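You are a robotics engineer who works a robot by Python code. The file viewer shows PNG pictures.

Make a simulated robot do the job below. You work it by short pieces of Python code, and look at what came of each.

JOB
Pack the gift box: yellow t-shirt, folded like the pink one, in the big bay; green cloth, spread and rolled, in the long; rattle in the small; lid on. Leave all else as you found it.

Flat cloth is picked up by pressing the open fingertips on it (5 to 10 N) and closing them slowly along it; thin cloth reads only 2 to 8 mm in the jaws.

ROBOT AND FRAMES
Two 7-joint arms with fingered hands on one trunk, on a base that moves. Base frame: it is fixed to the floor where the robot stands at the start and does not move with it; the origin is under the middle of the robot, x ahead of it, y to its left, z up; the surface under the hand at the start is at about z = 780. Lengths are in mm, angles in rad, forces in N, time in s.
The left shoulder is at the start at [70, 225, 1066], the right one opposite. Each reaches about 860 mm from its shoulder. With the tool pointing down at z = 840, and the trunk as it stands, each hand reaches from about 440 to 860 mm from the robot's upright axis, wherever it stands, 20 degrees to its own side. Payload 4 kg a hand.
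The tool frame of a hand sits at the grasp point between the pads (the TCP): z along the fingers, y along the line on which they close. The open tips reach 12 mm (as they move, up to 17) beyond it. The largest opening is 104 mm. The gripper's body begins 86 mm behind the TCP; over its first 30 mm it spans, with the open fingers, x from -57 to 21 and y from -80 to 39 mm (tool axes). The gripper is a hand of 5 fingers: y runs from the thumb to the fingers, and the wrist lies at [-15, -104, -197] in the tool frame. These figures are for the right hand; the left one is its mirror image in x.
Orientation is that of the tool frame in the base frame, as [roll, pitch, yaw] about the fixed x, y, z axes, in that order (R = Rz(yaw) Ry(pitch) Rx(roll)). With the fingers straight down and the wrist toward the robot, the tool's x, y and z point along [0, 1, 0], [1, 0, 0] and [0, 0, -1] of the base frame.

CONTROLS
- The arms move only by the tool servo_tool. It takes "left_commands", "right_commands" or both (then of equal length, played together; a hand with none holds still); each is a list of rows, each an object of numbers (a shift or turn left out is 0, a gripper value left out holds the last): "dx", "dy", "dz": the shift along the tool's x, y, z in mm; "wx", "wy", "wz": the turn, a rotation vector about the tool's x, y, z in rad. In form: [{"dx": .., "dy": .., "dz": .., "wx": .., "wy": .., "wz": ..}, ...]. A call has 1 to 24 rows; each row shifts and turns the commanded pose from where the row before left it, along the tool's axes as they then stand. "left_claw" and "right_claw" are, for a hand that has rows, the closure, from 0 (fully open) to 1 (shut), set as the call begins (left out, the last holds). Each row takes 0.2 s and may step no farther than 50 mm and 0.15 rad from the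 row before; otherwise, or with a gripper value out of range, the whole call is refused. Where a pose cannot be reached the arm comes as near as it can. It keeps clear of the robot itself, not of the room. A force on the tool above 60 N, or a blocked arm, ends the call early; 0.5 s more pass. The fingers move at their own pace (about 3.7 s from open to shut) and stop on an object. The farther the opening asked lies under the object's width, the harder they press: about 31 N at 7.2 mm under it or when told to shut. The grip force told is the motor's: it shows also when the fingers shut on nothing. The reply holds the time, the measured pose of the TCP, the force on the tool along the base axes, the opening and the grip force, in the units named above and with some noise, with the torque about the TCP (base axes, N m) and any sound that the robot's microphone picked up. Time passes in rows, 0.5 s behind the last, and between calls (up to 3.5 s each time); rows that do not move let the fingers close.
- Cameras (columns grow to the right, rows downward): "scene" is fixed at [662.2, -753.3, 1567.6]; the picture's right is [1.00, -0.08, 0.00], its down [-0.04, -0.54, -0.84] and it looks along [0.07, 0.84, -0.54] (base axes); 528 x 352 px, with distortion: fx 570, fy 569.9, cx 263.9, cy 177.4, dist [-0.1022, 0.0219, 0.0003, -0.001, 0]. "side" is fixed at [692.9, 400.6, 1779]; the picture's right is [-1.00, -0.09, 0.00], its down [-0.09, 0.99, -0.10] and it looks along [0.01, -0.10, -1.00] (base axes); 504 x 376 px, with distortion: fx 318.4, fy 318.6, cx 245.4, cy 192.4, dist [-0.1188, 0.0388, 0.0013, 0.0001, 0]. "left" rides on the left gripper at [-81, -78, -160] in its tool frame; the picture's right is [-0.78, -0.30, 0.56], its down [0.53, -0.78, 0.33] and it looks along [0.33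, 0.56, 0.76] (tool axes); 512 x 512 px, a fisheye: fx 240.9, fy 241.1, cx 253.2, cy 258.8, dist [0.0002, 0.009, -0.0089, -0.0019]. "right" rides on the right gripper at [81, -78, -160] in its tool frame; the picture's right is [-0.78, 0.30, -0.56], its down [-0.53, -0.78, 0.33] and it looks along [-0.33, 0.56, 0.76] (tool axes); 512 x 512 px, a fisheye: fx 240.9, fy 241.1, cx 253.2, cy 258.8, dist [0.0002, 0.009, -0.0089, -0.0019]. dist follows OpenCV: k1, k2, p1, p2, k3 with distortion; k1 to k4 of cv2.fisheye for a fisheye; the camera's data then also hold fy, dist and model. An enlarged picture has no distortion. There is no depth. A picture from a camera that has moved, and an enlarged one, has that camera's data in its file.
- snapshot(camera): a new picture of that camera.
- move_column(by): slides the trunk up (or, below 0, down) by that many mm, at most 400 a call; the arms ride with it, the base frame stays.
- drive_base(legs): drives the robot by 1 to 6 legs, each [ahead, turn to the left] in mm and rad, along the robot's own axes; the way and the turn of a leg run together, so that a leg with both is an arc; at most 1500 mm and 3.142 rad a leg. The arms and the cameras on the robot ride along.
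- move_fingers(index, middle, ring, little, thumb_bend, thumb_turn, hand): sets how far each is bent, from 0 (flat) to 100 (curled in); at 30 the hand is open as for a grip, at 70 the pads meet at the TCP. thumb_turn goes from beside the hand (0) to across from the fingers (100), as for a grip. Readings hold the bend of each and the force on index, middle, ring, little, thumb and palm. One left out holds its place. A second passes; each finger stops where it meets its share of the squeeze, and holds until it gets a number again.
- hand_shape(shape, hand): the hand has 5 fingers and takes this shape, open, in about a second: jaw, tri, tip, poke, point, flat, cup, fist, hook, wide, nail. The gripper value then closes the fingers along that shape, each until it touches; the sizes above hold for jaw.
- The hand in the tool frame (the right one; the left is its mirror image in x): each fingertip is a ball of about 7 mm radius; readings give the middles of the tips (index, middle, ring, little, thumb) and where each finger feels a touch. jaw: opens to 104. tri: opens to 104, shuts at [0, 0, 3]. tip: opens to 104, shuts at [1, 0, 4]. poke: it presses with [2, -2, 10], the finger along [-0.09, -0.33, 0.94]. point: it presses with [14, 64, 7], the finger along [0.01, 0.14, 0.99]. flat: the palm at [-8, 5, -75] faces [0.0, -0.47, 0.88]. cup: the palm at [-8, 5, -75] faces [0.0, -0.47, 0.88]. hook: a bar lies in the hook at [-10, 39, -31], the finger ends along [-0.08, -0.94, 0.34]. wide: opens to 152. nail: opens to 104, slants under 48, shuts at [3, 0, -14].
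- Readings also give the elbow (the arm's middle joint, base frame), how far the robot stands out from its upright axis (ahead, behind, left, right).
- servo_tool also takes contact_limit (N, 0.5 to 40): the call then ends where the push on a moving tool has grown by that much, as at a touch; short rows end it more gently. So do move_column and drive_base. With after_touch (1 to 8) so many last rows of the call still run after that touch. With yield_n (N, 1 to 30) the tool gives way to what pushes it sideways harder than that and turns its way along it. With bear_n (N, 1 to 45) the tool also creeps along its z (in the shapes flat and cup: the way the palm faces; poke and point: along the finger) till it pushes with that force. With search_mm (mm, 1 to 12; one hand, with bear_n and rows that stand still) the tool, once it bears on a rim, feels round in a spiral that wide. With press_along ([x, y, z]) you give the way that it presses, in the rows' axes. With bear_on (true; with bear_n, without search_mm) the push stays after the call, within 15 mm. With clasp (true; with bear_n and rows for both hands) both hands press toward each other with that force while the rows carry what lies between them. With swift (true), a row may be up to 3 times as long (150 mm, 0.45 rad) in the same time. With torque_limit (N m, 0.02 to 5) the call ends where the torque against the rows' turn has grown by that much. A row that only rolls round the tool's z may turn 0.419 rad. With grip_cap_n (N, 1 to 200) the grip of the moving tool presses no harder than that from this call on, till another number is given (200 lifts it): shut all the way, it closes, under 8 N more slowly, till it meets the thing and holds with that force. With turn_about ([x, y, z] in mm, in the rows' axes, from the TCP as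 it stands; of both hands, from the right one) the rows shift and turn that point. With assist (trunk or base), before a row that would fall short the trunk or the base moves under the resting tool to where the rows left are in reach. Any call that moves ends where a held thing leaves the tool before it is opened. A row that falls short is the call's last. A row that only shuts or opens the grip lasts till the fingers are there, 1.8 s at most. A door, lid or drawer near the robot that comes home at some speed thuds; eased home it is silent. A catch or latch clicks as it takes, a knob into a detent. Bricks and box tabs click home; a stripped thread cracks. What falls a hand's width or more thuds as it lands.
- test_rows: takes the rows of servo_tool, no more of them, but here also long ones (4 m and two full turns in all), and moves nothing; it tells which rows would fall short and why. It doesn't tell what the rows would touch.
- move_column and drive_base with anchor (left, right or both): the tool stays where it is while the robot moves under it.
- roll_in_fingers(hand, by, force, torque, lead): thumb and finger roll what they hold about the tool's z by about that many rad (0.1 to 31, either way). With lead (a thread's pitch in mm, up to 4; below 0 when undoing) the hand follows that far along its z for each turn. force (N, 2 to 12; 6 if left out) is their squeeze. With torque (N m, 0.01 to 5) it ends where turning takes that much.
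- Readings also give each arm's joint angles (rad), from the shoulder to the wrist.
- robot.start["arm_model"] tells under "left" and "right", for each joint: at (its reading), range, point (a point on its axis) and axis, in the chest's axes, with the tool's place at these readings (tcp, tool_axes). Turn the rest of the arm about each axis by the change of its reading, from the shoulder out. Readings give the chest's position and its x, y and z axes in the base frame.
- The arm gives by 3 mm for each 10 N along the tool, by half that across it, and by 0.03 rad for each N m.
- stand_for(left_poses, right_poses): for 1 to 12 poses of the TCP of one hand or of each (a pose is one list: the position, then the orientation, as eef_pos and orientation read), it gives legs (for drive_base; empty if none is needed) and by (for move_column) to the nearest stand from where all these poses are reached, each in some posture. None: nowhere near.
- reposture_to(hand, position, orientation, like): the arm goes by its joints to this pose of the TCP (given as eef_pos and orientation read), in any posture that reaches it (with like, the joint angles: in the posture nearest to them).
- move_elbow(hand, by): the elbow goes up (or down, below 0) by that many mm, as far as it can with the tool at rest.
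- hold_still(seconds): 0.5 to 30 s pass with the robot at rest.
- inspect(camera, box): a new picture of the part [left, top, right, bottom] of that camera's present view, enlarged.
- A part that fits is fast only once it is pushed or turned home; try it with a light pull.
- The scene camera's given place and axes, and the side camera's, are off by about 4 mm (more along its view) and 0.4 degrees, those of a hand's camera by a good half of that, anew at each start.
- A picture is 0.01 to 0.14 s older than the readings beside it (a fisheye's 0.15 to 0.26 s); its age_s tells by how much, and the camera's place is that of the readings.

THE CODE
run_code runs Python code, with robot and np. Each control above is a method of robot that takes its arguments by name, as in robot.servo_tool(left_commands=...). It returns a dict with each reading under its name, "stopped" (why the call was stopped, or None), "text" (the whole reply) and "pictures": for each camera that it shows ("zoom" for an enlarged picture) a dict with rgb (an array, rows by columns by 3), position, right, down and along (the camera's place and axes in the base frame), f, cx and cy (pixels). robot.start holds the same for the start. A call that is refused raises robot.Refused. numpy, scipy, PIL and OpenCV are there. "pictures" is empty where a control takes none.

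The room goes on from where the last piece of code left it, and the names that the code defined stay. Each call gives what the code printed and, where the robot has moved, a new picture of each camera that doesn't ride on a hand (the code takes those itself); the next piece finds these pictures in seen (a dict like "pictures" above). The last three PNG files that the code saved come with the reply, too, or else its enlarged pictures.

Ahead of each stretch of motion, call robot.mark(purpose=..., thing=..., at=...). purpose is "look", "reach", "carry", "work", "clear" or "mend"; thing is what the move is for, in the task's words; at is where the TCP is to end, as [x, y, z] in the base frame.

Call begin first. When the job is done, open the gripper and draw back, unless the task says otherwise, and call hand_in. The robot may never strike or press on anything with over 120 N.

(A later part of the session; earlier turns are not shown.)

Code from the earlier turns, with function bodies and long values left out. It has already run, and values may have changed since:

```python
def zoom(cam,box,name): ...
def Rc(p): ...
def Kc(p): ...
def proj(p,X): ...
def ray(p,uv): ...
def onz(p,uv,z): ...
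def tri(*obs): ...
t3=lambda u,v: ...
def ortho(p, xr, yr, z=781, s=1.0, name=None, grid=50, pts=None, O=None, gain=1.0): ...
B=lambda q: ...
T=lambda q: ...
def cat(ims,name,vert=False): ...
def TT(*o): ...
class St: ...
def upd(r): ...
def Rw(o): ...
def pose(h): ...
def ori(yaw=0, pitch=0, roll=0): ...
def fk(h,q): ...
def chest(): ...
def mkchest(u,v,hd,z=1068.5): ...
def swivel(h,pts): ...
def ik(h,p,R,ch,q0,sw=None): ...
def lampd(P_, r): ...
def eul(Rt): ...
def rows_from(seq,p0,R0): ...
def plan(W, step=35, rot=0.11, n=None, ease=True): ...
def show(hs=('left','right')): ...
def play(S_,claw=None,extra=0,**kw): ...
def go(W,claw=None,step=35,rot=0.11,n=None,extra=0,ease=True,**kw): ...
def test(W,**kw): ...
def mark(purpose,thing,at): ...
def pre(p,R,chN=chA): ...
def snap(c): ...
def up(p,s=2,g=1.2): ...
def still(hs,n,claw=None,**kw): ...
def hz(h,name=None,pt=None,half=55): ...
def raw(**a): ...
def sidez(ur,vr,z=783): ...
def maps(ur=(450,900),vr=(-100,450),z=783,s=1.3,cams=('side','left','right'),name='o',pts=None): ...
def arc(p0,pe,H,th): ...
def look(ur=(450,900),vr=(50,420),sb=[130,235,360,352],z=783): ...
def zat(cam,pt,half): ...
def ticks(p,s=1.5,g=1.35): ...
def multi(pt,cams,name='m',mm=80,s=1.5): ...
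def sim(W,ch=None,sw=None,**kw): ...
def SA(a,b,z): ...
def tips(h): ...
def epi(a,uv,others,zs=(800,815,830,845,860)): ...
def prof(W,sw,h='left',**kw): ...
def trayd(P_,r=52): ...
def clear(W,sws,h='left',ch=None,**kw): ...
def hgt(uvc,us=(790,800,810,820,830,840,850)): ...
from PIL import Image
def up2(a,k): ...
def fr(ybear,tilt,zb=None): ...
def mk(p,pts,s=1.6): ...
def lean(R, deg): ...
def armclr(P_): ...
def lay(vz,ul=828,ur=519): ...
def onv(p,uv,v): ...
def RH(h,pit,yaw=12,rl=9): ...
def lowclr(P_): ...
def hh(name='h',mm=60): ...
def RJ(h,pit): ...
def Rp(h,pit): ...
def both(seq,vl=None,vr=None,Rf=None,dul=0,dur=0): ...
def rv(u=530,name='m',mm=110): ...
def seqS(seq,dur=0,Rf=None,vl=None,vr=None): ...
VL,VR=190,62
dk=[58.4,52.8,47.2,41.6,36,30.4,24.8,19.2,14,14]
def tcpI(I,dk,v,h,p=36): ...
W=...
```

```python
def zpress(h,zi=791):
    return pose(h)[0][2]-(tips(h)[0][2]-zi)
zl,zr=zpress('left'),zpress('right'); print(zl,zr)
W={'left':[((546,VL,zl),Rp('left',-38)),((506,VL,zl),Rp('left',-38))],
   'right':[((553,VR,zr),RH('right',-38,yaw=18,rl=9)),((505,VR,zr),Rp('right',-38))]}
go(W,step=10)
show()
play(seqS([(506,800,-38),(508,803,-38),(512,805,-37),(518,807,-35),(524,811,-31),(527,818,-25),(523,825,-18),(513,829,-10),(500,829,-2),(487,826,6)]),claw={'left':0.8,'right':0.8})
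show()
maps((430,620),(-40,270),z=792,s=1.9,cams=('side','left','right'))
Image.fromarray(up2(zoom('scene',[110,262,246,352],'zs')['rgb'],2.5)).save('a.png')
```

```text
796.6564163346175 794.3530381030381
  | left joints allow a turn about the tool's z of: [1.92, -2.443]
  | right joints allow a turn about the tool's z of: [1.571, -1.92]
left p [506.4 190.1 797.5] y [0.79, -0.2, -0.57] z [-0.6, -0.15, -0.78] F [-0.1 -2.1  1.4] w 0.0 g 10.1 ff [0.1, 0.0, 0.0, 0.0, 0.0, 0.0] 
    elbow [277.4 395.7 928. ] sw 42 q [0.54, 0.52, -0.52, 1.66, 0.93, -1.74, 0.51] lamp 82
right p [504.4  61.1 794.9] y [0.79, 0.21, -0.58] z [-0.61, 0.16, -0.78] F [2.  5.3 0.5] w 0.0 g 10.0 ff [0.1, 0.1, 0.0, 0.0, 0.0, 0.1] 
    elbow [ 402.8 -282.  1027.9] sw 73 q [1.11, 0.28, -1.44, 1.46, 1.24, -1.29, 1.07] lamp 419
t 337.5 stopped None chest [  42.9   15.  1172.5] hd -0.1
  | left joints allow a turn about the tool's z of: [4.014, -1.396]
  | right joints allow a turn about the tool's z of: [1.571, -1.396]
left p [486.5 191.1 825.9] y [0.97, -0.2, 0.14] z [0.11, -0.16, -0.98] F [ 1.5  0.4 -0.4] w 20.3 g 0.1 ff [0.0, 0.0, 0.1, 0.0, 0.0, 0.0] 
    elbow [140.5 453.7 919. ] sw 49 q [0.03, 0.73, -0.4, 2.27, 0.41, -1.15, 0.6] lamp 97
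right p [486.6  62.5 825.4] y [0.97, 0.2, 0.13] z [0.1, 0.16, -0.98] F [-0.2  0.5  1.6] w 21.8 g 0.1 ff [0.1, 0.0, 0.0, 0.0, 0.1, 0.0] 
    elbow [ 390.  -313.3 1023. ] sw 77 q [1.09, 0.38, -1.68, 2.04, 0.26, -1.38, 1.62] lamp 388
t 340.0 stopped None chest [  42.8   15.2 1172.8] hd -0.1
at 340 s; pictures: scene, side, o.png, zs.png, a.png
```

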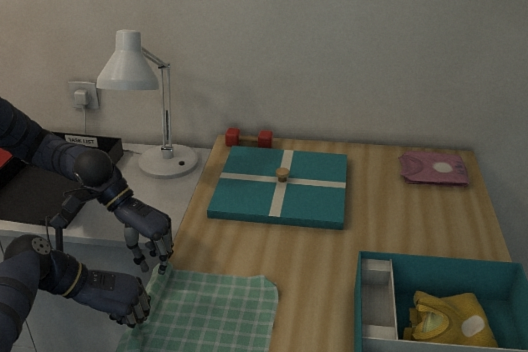

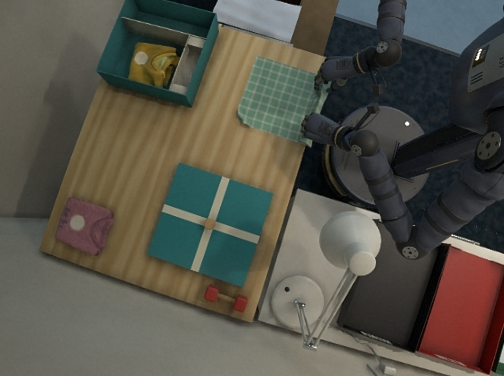

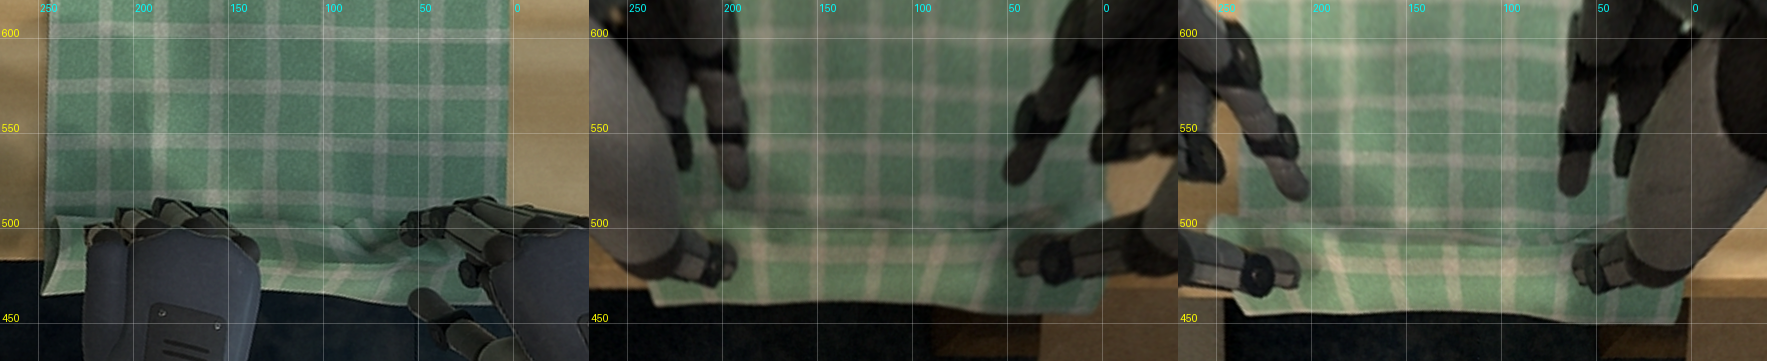

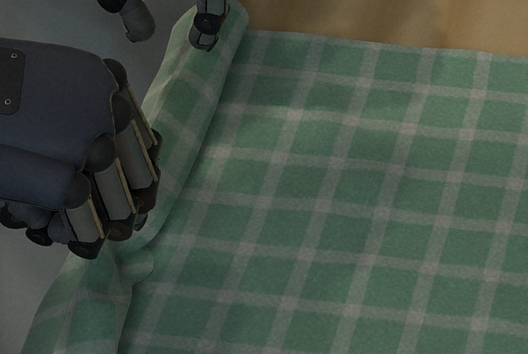

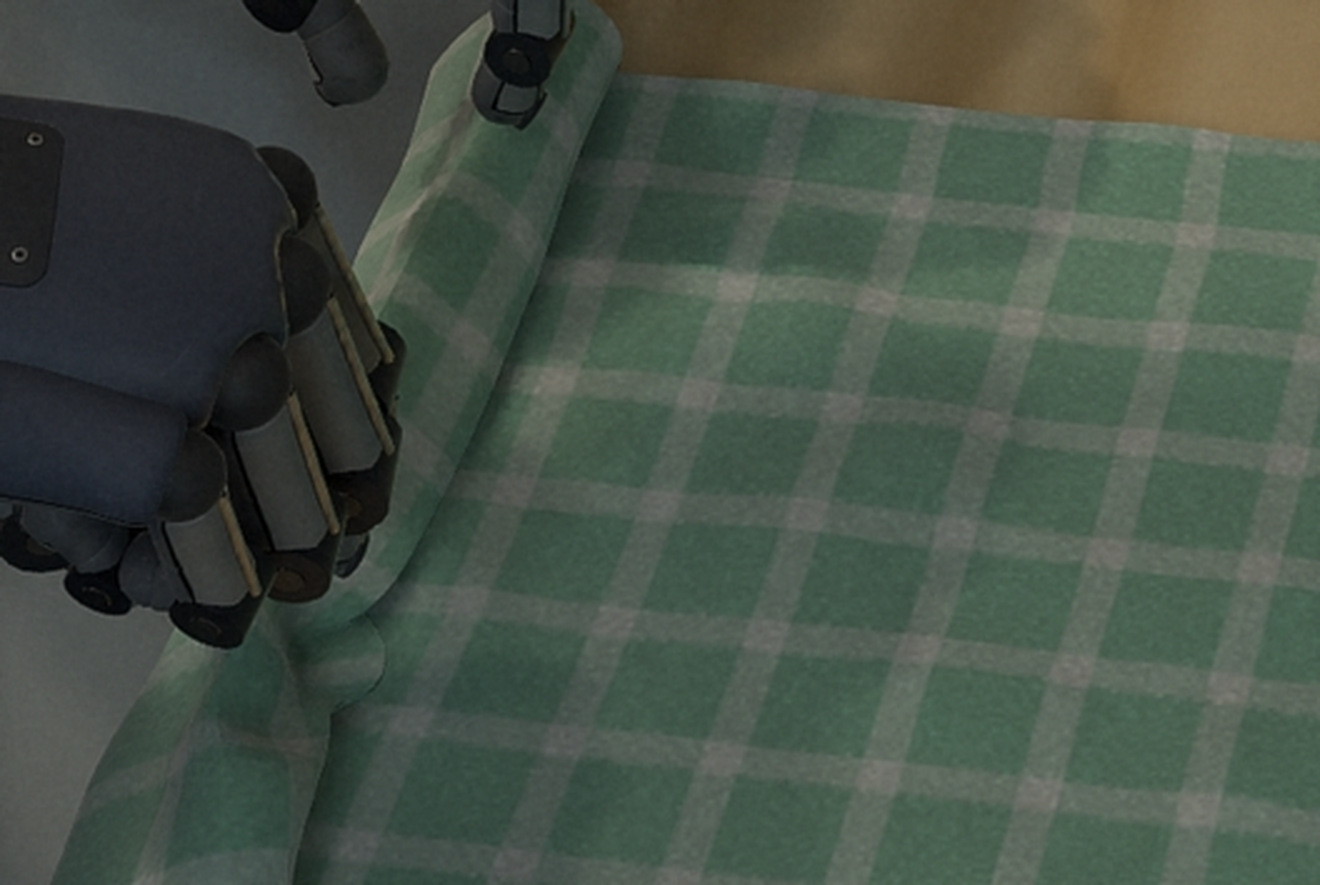

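```python
mark('reach','green cloth',(479,62,795))
VL,VR=189,62
W=both([(472,815,19),(463,797,32),(474,787,36),(493.3,787,36)])
go(W,claw={'left':0.52,'right':0.52},rot=0.12,n=9)
show(['left']); print(tips('left')[[0,4]],tips('right')[[0,4]])
hh(mm=60)
```

```text
| left joints allow a turn about the tool's z of: [1.047, -0.698]
  | right joints allow a turn about the tool's z of: [1.571, -2.094]
left p [493.5 189.1 786.7] y [0.77, -0.21, 0.6] z [0.58, -0.16, -0.8] F [ 1.  -0.2  0.9] w 48.2 g 0.1 ff [0.0, 0.0, 0.0, 0.0, 0.0, 0.0] 
    elbow [ 24.4 393.5 891. ] sw 37 q [-0.38, 0.5, -0.28, 2.12, -0.27, -0.37, 0.64] lamp 200
t 342.3 stopped None chest [  42.7   14.9 1173. ] hd -0.1
[[521.1 181.4 802.8]
 [469.6 195.4 764.5]] [[521.   67.7 803.8]
 [470.3  55.2 765.4]]
at 342 s; pictures: scene, side, h.png
```

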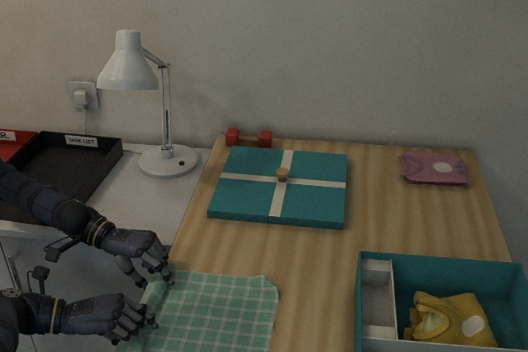

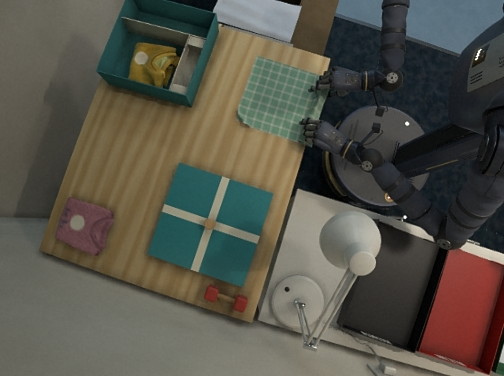

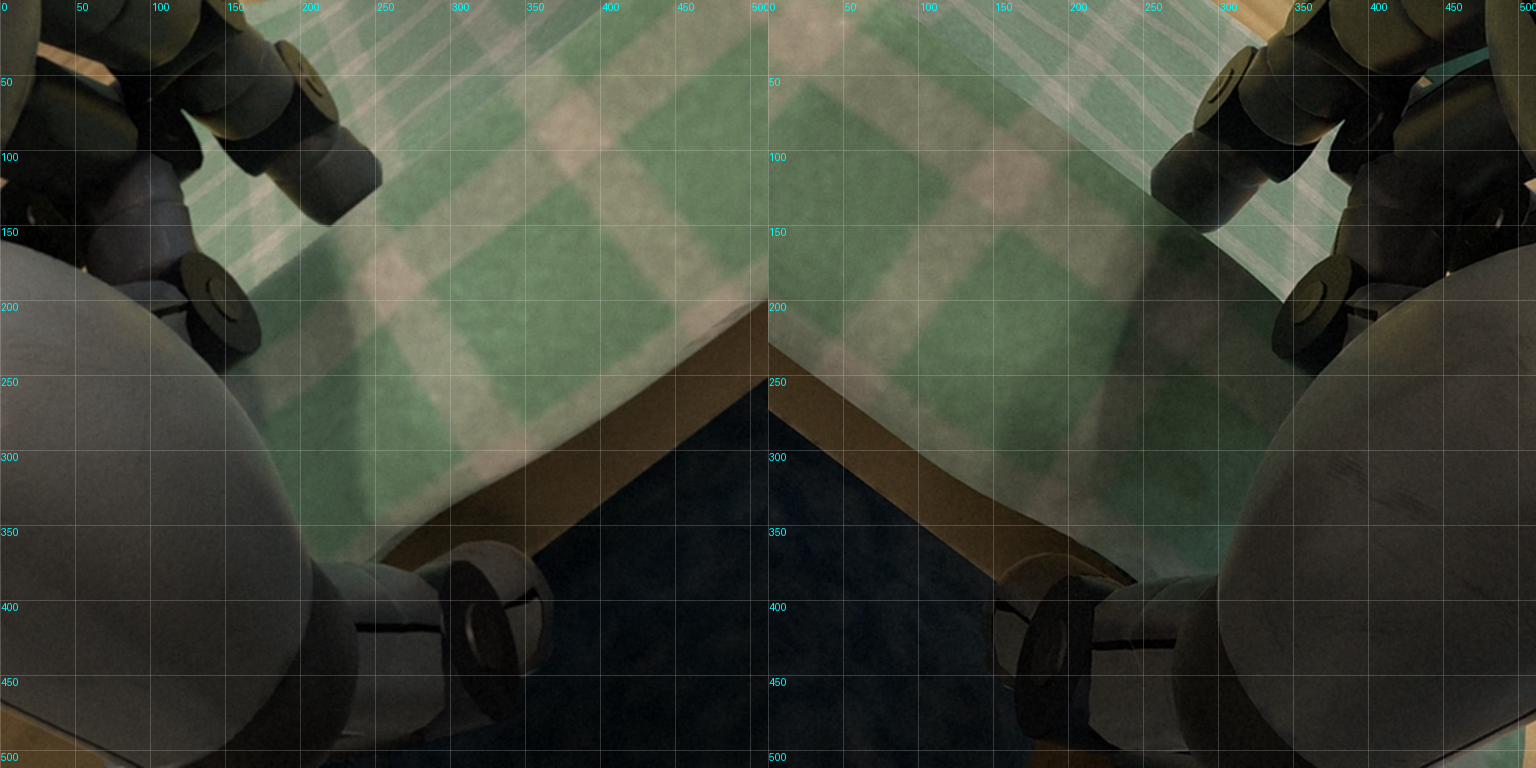

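```python
I3=[(517,809),(512,815),(509,818),(505,815),(500,811),(495,807),(491,804),(488,801),(486.5,798),(486.5,798)]
play({'left':tcpI(I3,dk,VL,'left'),'right':tcpI(I3,dk,VR,'right')},claw={'left':1.0,'right':1.0},grip_cap_n=9,extra=1)
show(); print(tips('left')[[0,4]],tips('right')[[0,4]])
hh(mm=50)
maps((430,740),(-40,270),z=790,s=1.9,cams=('side',))
```

```text
| left joints allow a turn about the tool's z of: [1.047, -0.698]
  | right joints allow a turn about the tool's z of: [1.396, -2.094]
left p [478.6 189.4 795.9] y [0.77, -0.21, 0.6] z [0.58, -0.16, -0.8] F [0.6 0.5 1.4] w 0.0 g 9.1 ff [0.0, 0.1, 0.0, 0.1, 0.0, 0.1] 
    elbow [  9.7 395.5 897. ] sw 37 q [-0.43, 0.51, -0.26, 2.18, -0.28, -0.38, 0.63] lamp 199
right p [479.4  62.7 796.4] y [0.77, 0.21, 0.6] z [0.58, 0.16, -0.8] F [ 1.  -2.9  3.3] w 0.0 g 8.8 ff [0.1, 0.0, 0.1, 0.0, 0.0, 0.0] 
    elbow [ 367.  -291.6  975. ] sw 76 q [0.94, 0.3, -1.98, 1.96, -0.52, -1.56, 1.82] lamp 422
t 345.0 stopped None chest [  43.3   15.1 1173. ] hd -0.1
[[481.4 180.8 794.7]
 [475.6 190.8 788.7]] [[483.3  66.  795.3]
 [473.2  60.7 787. ]]
at 345 s; pictures: scene, side, h.png, o.png
```

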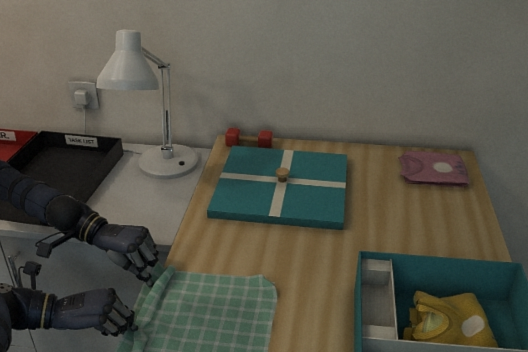

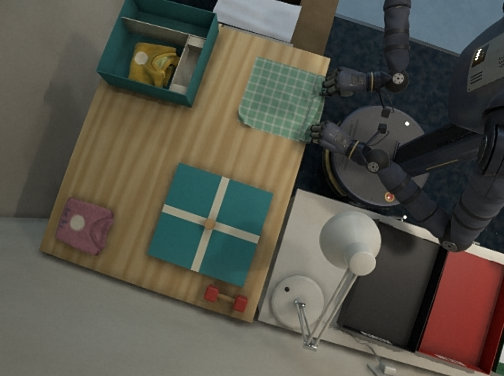

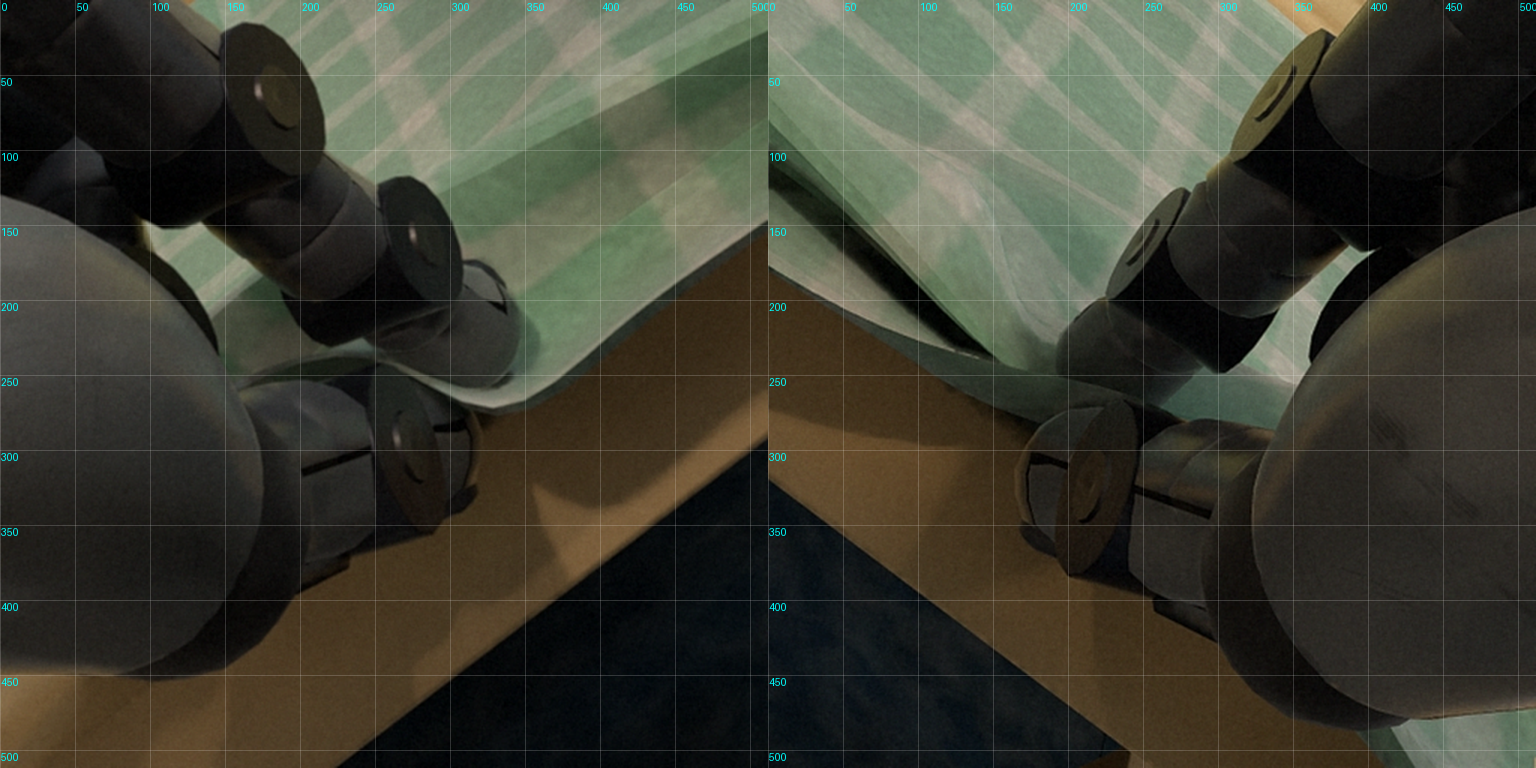

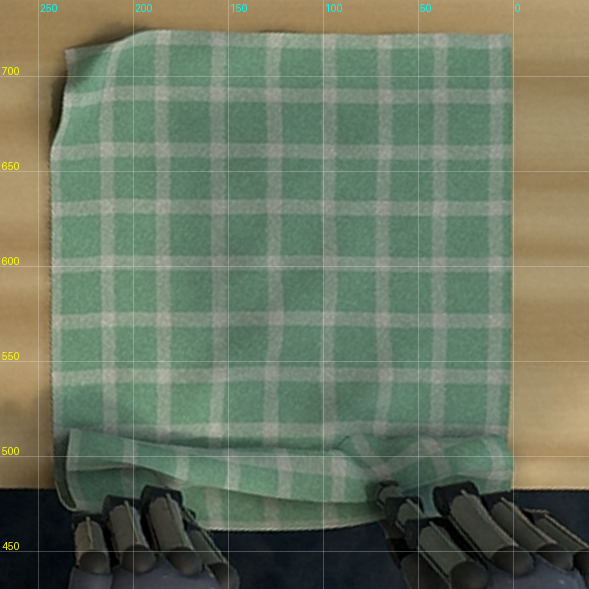

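```python
mark('work','green cloth',(552,62,805))
W=both([(485,813,24),(506,829,0),(535,827,-24),(552,806,-38)])
go(W,rot=0.135)
show()
maps((450,640),(-40,270),z=797,s=1.9,cams=('side','left','right'))
multi((535,125,795),['left','right'],'m',mm=110,s=1.5)
```

```text
| left joints allow a turn about the tool's z of: [1.571, -1.92]
  | right joints allow a turn about the tool's z of: [1.222, -1.396]
left p [552.4 187.9 806.5] y [0.79, -0.2, -0.58] z [-0.61, -0.16, -0.78] F [-0.2 -0.   0.8] w 0.0 g 9.4 ff [0.1, 0.0, 0.0, 0.1, 0.0, 0.0] 
    elbow [313.6 378.8 946. ] sw 42 q [0.67, 0.47, -0.56, 1.47, 0.95, -1.73, 0.45] lamp 73
right p [551.   62.5 805.6] y [0.79, 0.21, -0.58] z [-0.61, 0.16, -0.78] F [-0.6  5.3 -0.8] w 0.0 g 8.8 ff [0.0, 0.0, 0.0, 0.1, 0.0, 0.1] 
    elbow [ 416.5 -259.7 1050. ] sw 77 q [1.19, 0.21, -1.47, 1.25, 1.36, -1.26, 0.93] lamp 435
t 348.2 stopped None chest [  43.6   15.1 1172.6] hd -0.1
at 348 s; pictures: scene, side, o.png, m.png
```

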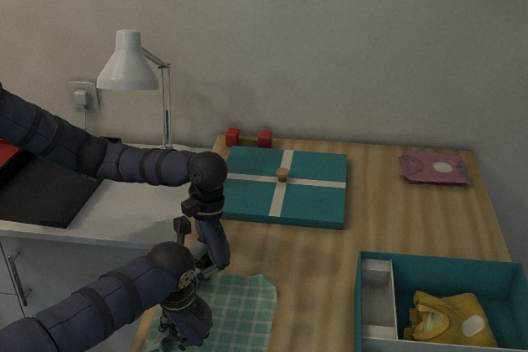

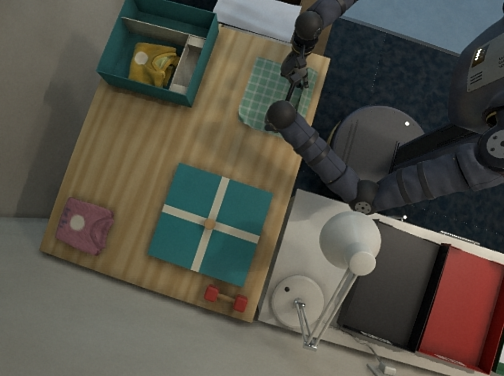

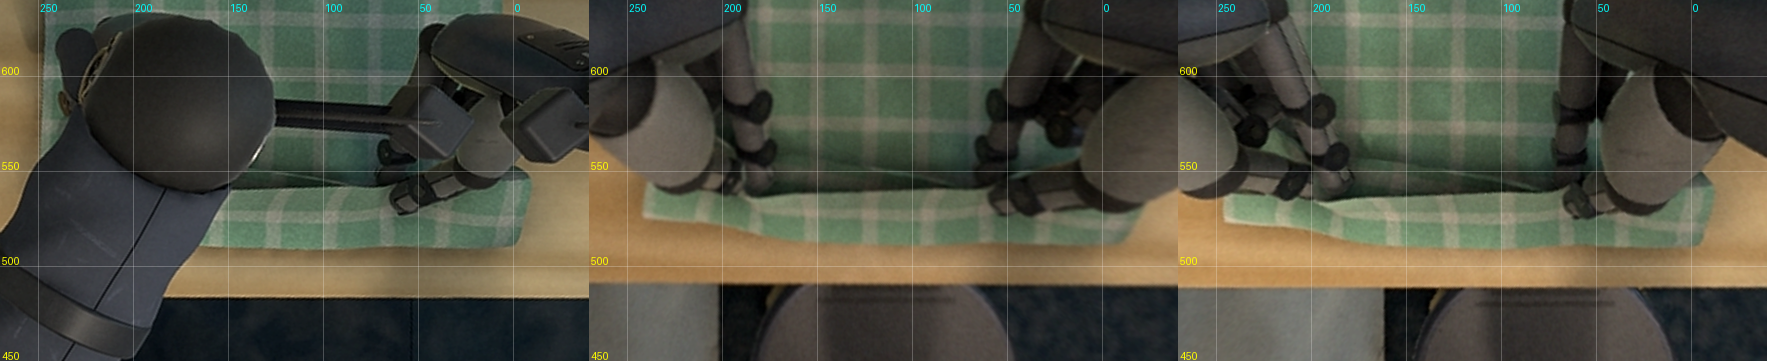

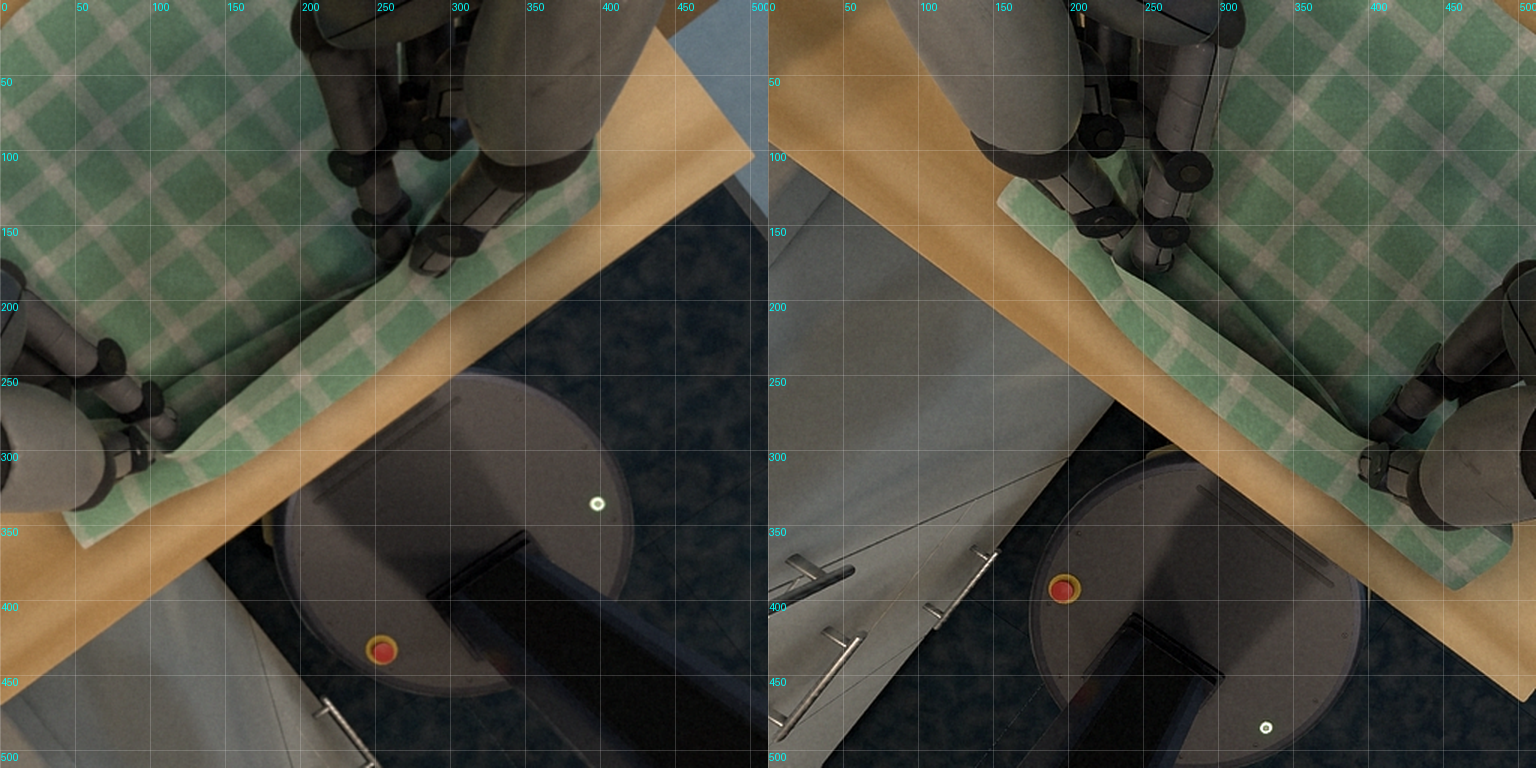

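```python
multi((548,185,795),['left','right'],'m',mm=60,s=1.7)
Image.fromarray(up2(zoom('scene',[150,255,240,315],'zs')['rgb'],2.5)).save('a.png')
print(tips('left')[[0,4]],tips('right')[[0,4]])
```

```text
[[550.  179.  806.9]
 [549.8 192.6 804.6]] [[550.9  65.8 801.5]
 [540.8  61.6 808.4]]
at 348 s; pictures: m.png, zs.png, a.png
```

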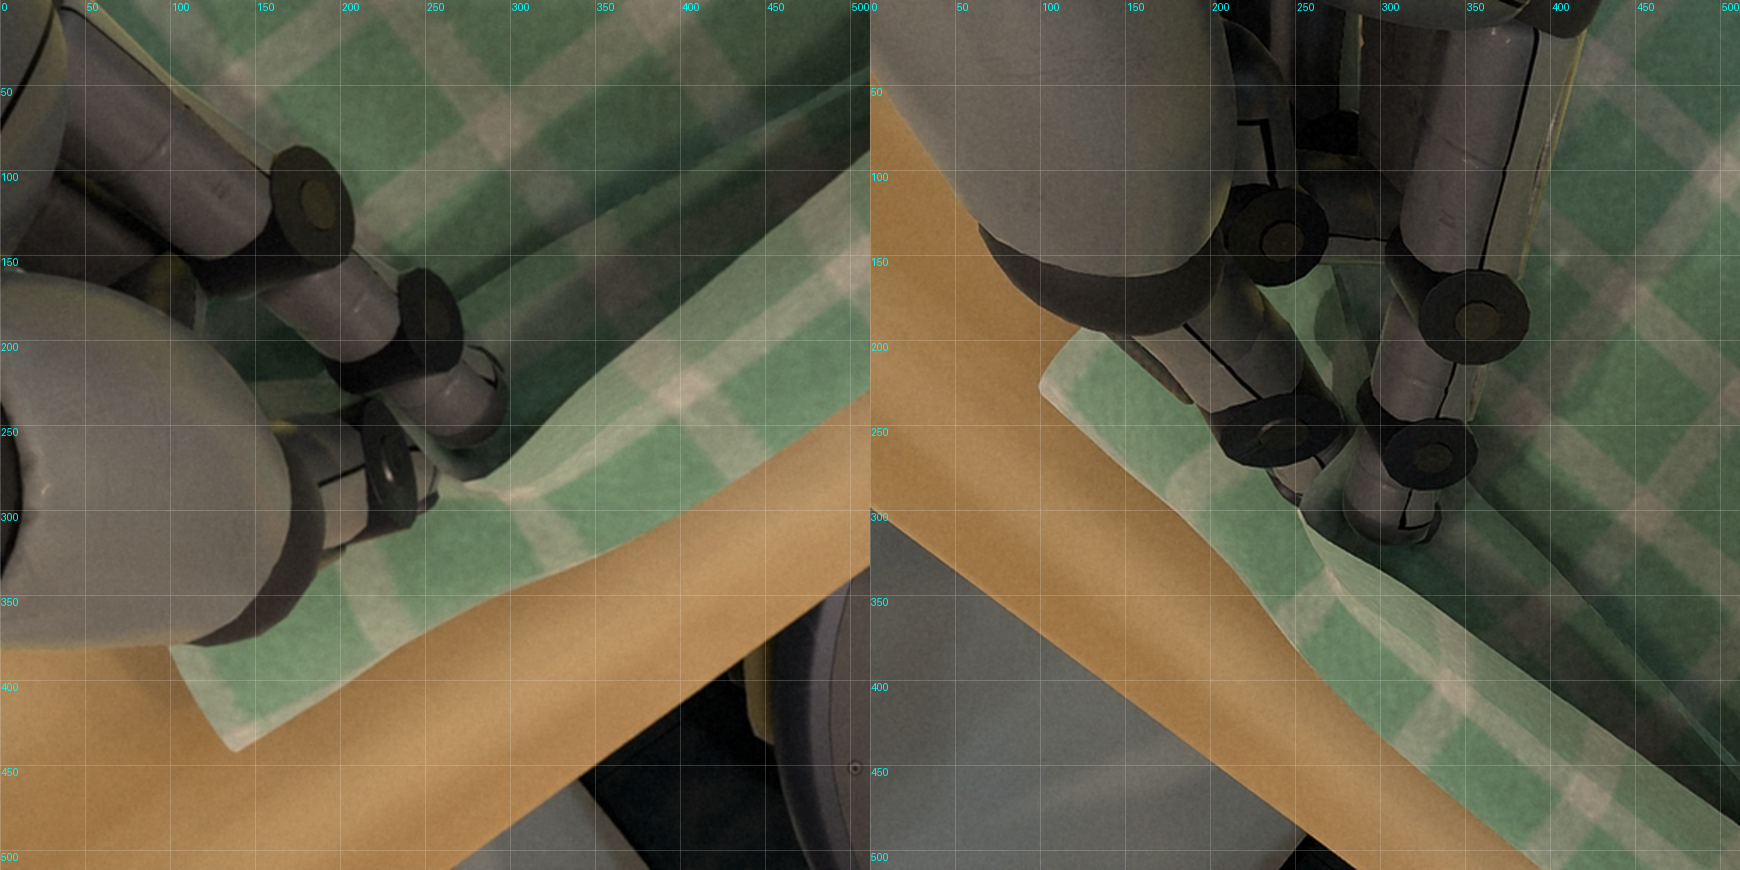

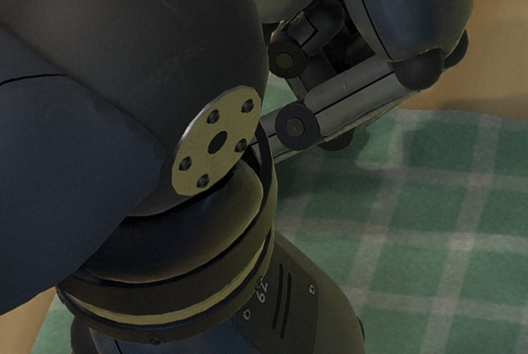

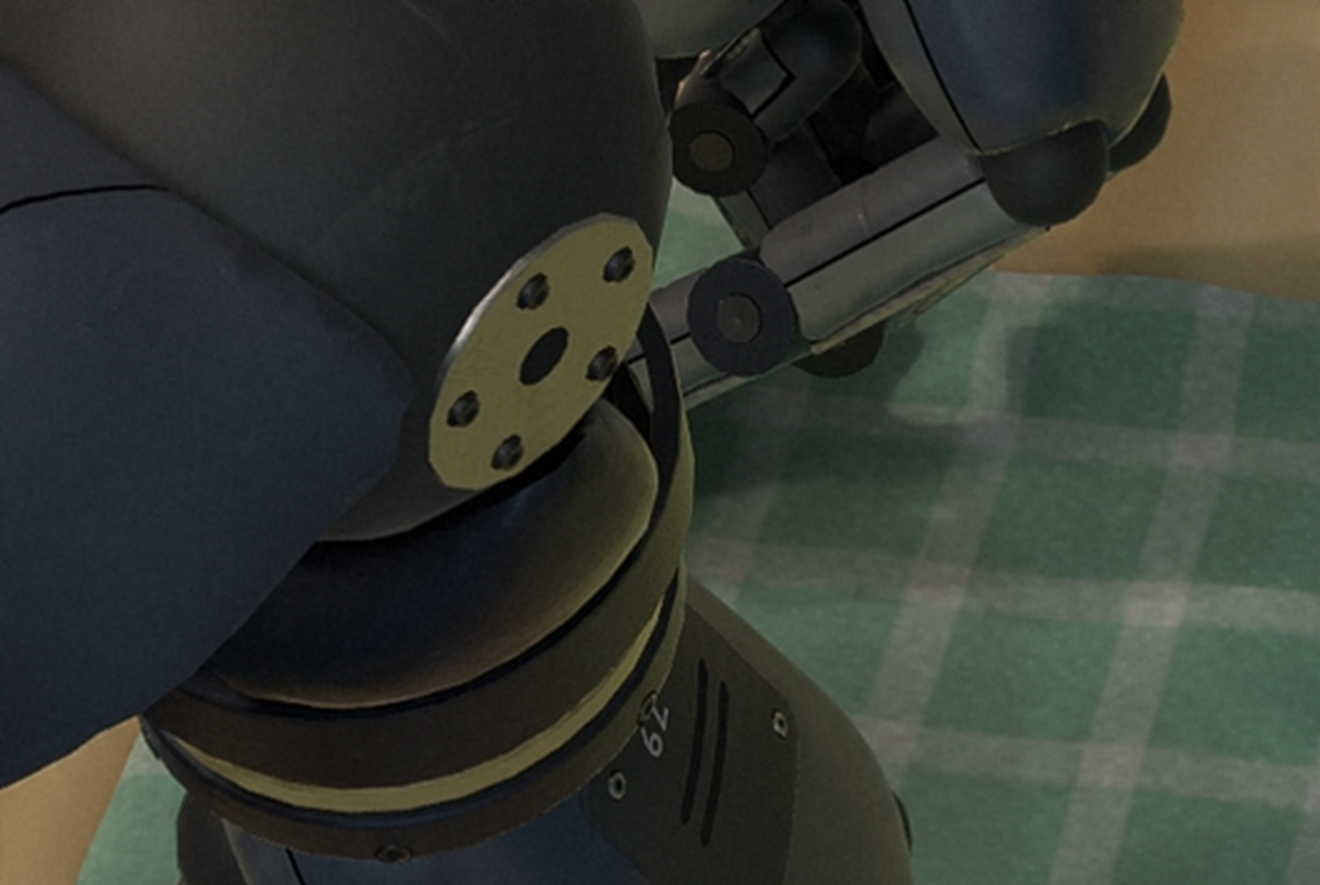

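```python
W={'left':[((558,VL,801.5),Rp('left',-38)),((579,VL,801),Rp('left',-38))],'right':[((560,VR,804),Rp('right',-38)),((577,VR,803),Rp('right',-38))]}
go(W,step=7)
show()
maps((450,660),(-40,270),z=797,s=1.9,cams=('side','left','right'))
multi((560,125,795),['left','right'],'m',mm=110,s=1.5)
```

```text
| left joints allow a turn about the tool's z of: [1.222, -1.745]
  | right joints allow a turn about the tool's z of: [1.047, -1.222]
left p [578.9 188.9 801. ] y [0.79, -0.21, -0.58] z [-0.61, -0.15, -0.78] F [-1.7 -1.7  1.1] w 0.0 g 8.7 ff [0.0, 0.1, 0.1, 0.0, 0.1, 0.0] 
    elbow [331.8 365.3 956. ] sw 41 q [0.74, 0.42, -0.58, 1.32, 0.93, -1.7, 0.38] lamp 70
right p [578.1  62.2 802.7] y [0.79, 0.2, -0.58] z [-0.61, 0.16, -0.78] F [-0.6  5.3 -2.1] w 0.0 g 9.4 ff [0.1, 0.0, 0.1, 0.0, 0.0, 0.1] 
    elbow [ 420.1 -242.6 1051. ] sw 76 q [1.2, 0.16, -1.45, 1.1, 1.38, -1.26, 0.84] lamp 446
t 349.8 stopped None chest [  43.2   14.9 1172.6] hd -0.1
at 350 s; pictures: scene, side, o.png, m.png
```

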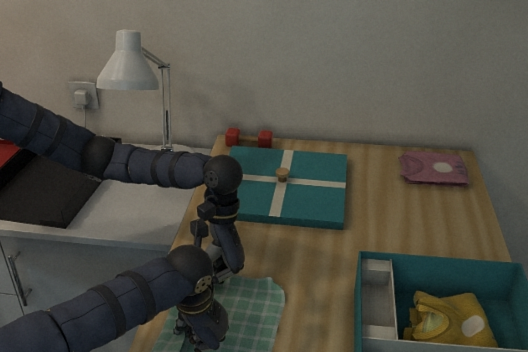

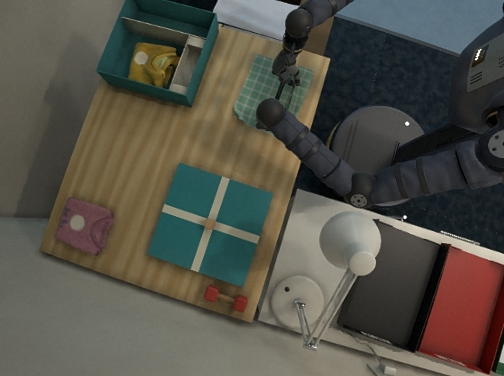

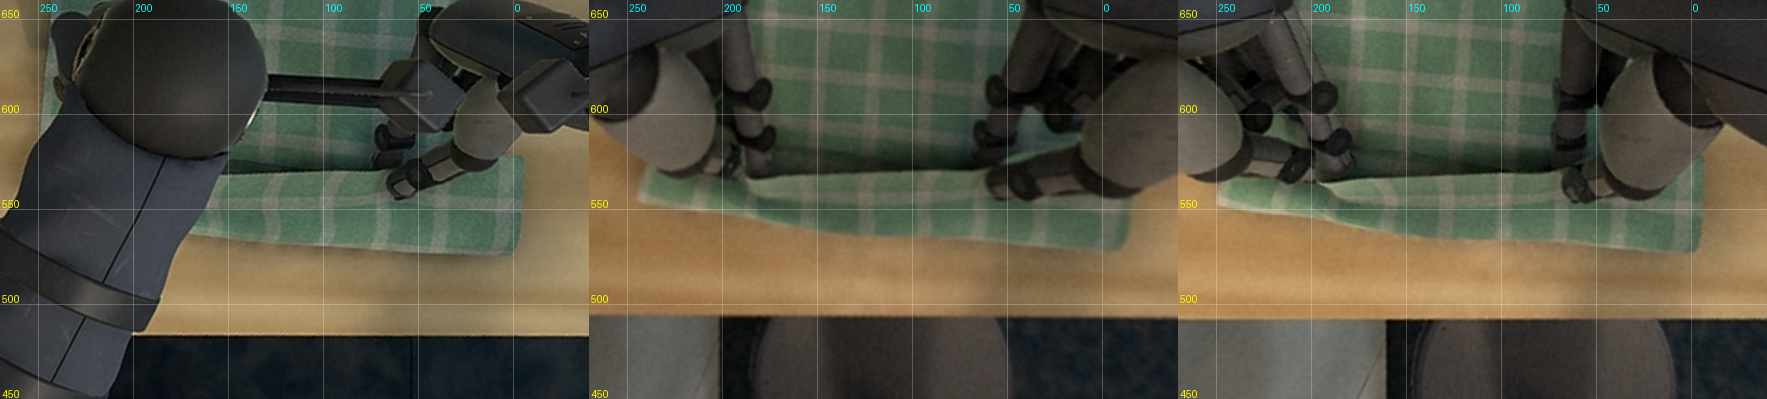

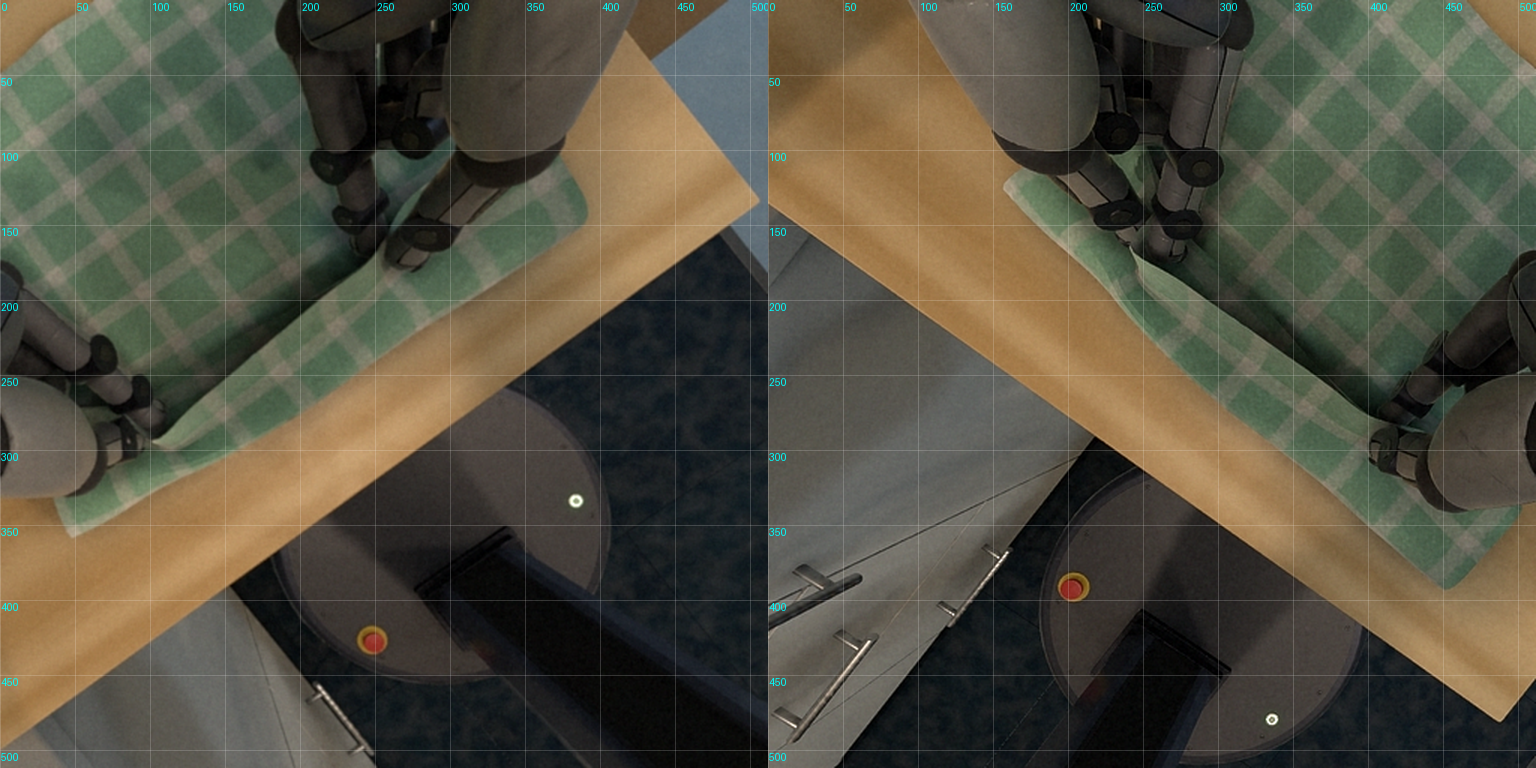

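```python
zl,zr=zpress('left',795),zpress('right',791); print(zl,zr,tips('left')[[0,4]])
zl=max(zl,795.5)
W={'left':[((574,VL,zl),Rp('left',-38)),((498,VL,zl),Rp('left',-38))],
   'right':[((574,VR,zr),Rp('right',-38)),((511,VR,zr),Rp('right',-38))]}
go(W,step=12)
show()
maps((430,720),(-40,270),z=795,s=1.9,cams=('side','left','right'))
```

```text
794.6384813160577 795.0537487716347 [[576.4 180.  801.4]
 [576.3 193.6 799.1]]
  | left joints allow a turn about the tool's z of: [1.92, -2.443]
  | right joints allow a turn about the tool's z of: [1.571, -1.745]
left p [499.3 189.3 796. ] y [0.8, -0.21, -0.57] z [-0.6, -0.16, -0.78] F [ 1.7 -2.8  3. ] w 0.0 g 8.9 ff [0.1, 0.0, 0.1, 0.1, 0.0, 0.1] 
    elbow [272.  401.7 929. ] sw 43 q [0.52, 0.54, -0.54, 1.69, 0.95, -1.73, 0.52] lamp 81
right p [510.3  62.6 795.4] y [0.79, 0.21, -0.58] z [-0.61, 0.16, -0.78] F [ 1.3  5.8 -0.2] w 0.0 g 9.2 ff [0.1, 0.0, 0.0, 0.0, 0.0, 0.1] 
    elbow [ 408.5 -279.8 1040. ] sw 77 q [1.15, 0.27, -1.5, 1.43, 1.3, -1.25, 1.06] lamp 421
t 352.0 stopped None chest [  42.9   15.  1172.5] hd -0.1
at 352 s; pictures: scene, side, o.png
```

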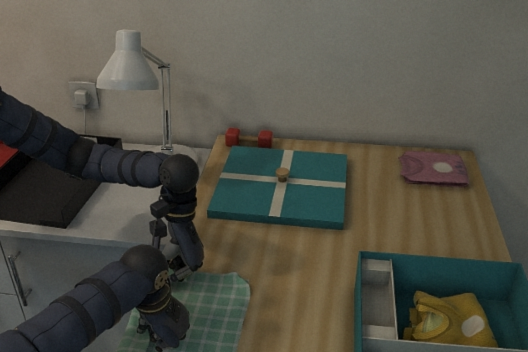

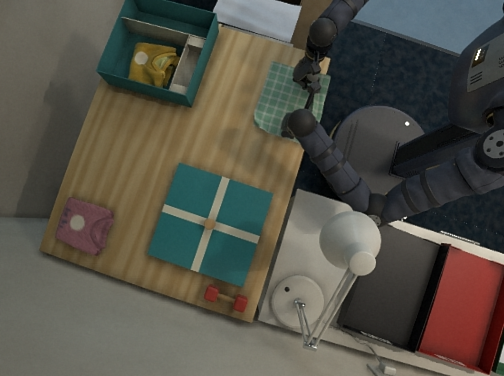

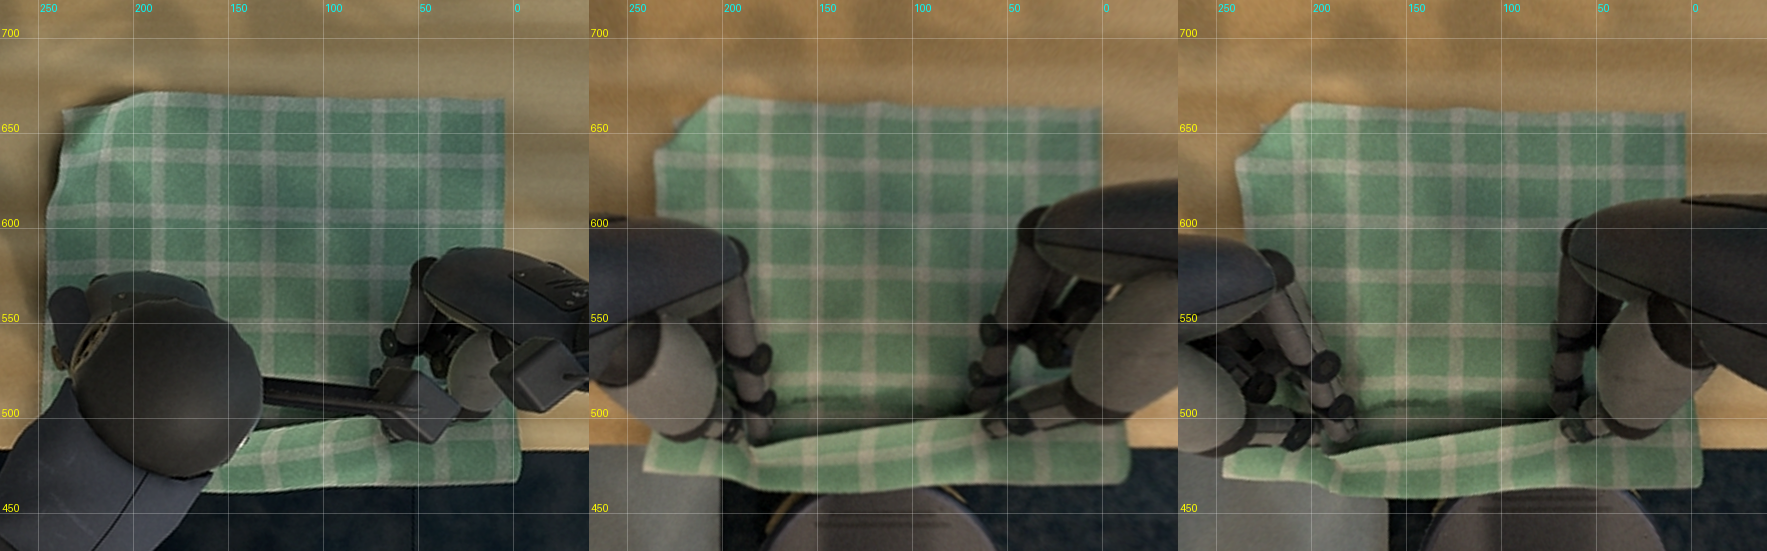

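```python
sL=[(500,800,-38),(503,803,-38),(508,804,-37),(515,805,-35),(523,808,-31),(527,817,-25),(523,827,-18),(513,833,-10),(500,834,-2),(487,831,6)]
sR=[(511,799,-38),(513,803,-38),(517,805,-37),(522,808,-35),(527,812,-31),(529,820,-25),(524,828,-18),(513,833,-10),(500,834,-2),(487,831,6)]
play({'left':seqS(sL)['left'],'right':seqS(sR)['right']},claw={'left':0.8,'right':0.8})
show()
maps((430,700),(-40,270),z=797,s=1.9,cams=('side','left','right'))
Image.fromarray(up2(zoom('scene',[110,256,254,352],'zs')['rgb'],2.5)).save('a.png')
```

```text
| left joints allow a turn about the tool's z of: [4.014, -1.396]
  | right joints allow a turn about the tool's z of: [1.571, -3.491]
left p [486.2 189.7 831.2] y [0.97, -0.2, 0.13] z [0.1, -0.15, -0.98] F [ 0.9  1.4 -0.2] w 21.3 g 0.2 ff [0.0, 0.1, 0.0, 0.0, 0.1, 0.0] 
    elbow [149.2 460.7 926. ] sw 51 q [0.07, 0.76, -0.44, 2.28, 0.41, -1.17, 0.65] lamp 91
right p [486.9  60.4 830.3] y [0.97, 0.21, 0.14] z [0.11, 0.15, -0.98] F [-0.  -1.3  0.3] w 23.8 g 0.0 ff [0.0, 0.1, 0.1, 0.1, 0.0, 0.0] 
    elbow [ 397.3 -313.8 1036. ] sw 79 q [1.14, 0.38, -1.72, 2.05, 0.28, -1.38, 1.66] lamp 389
t 354.5 stopped None chest [  42.8   15.1 1172.3] hd -0.1
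at 356 s; pictures: scene, side, o.png, zs.png, a.png
```

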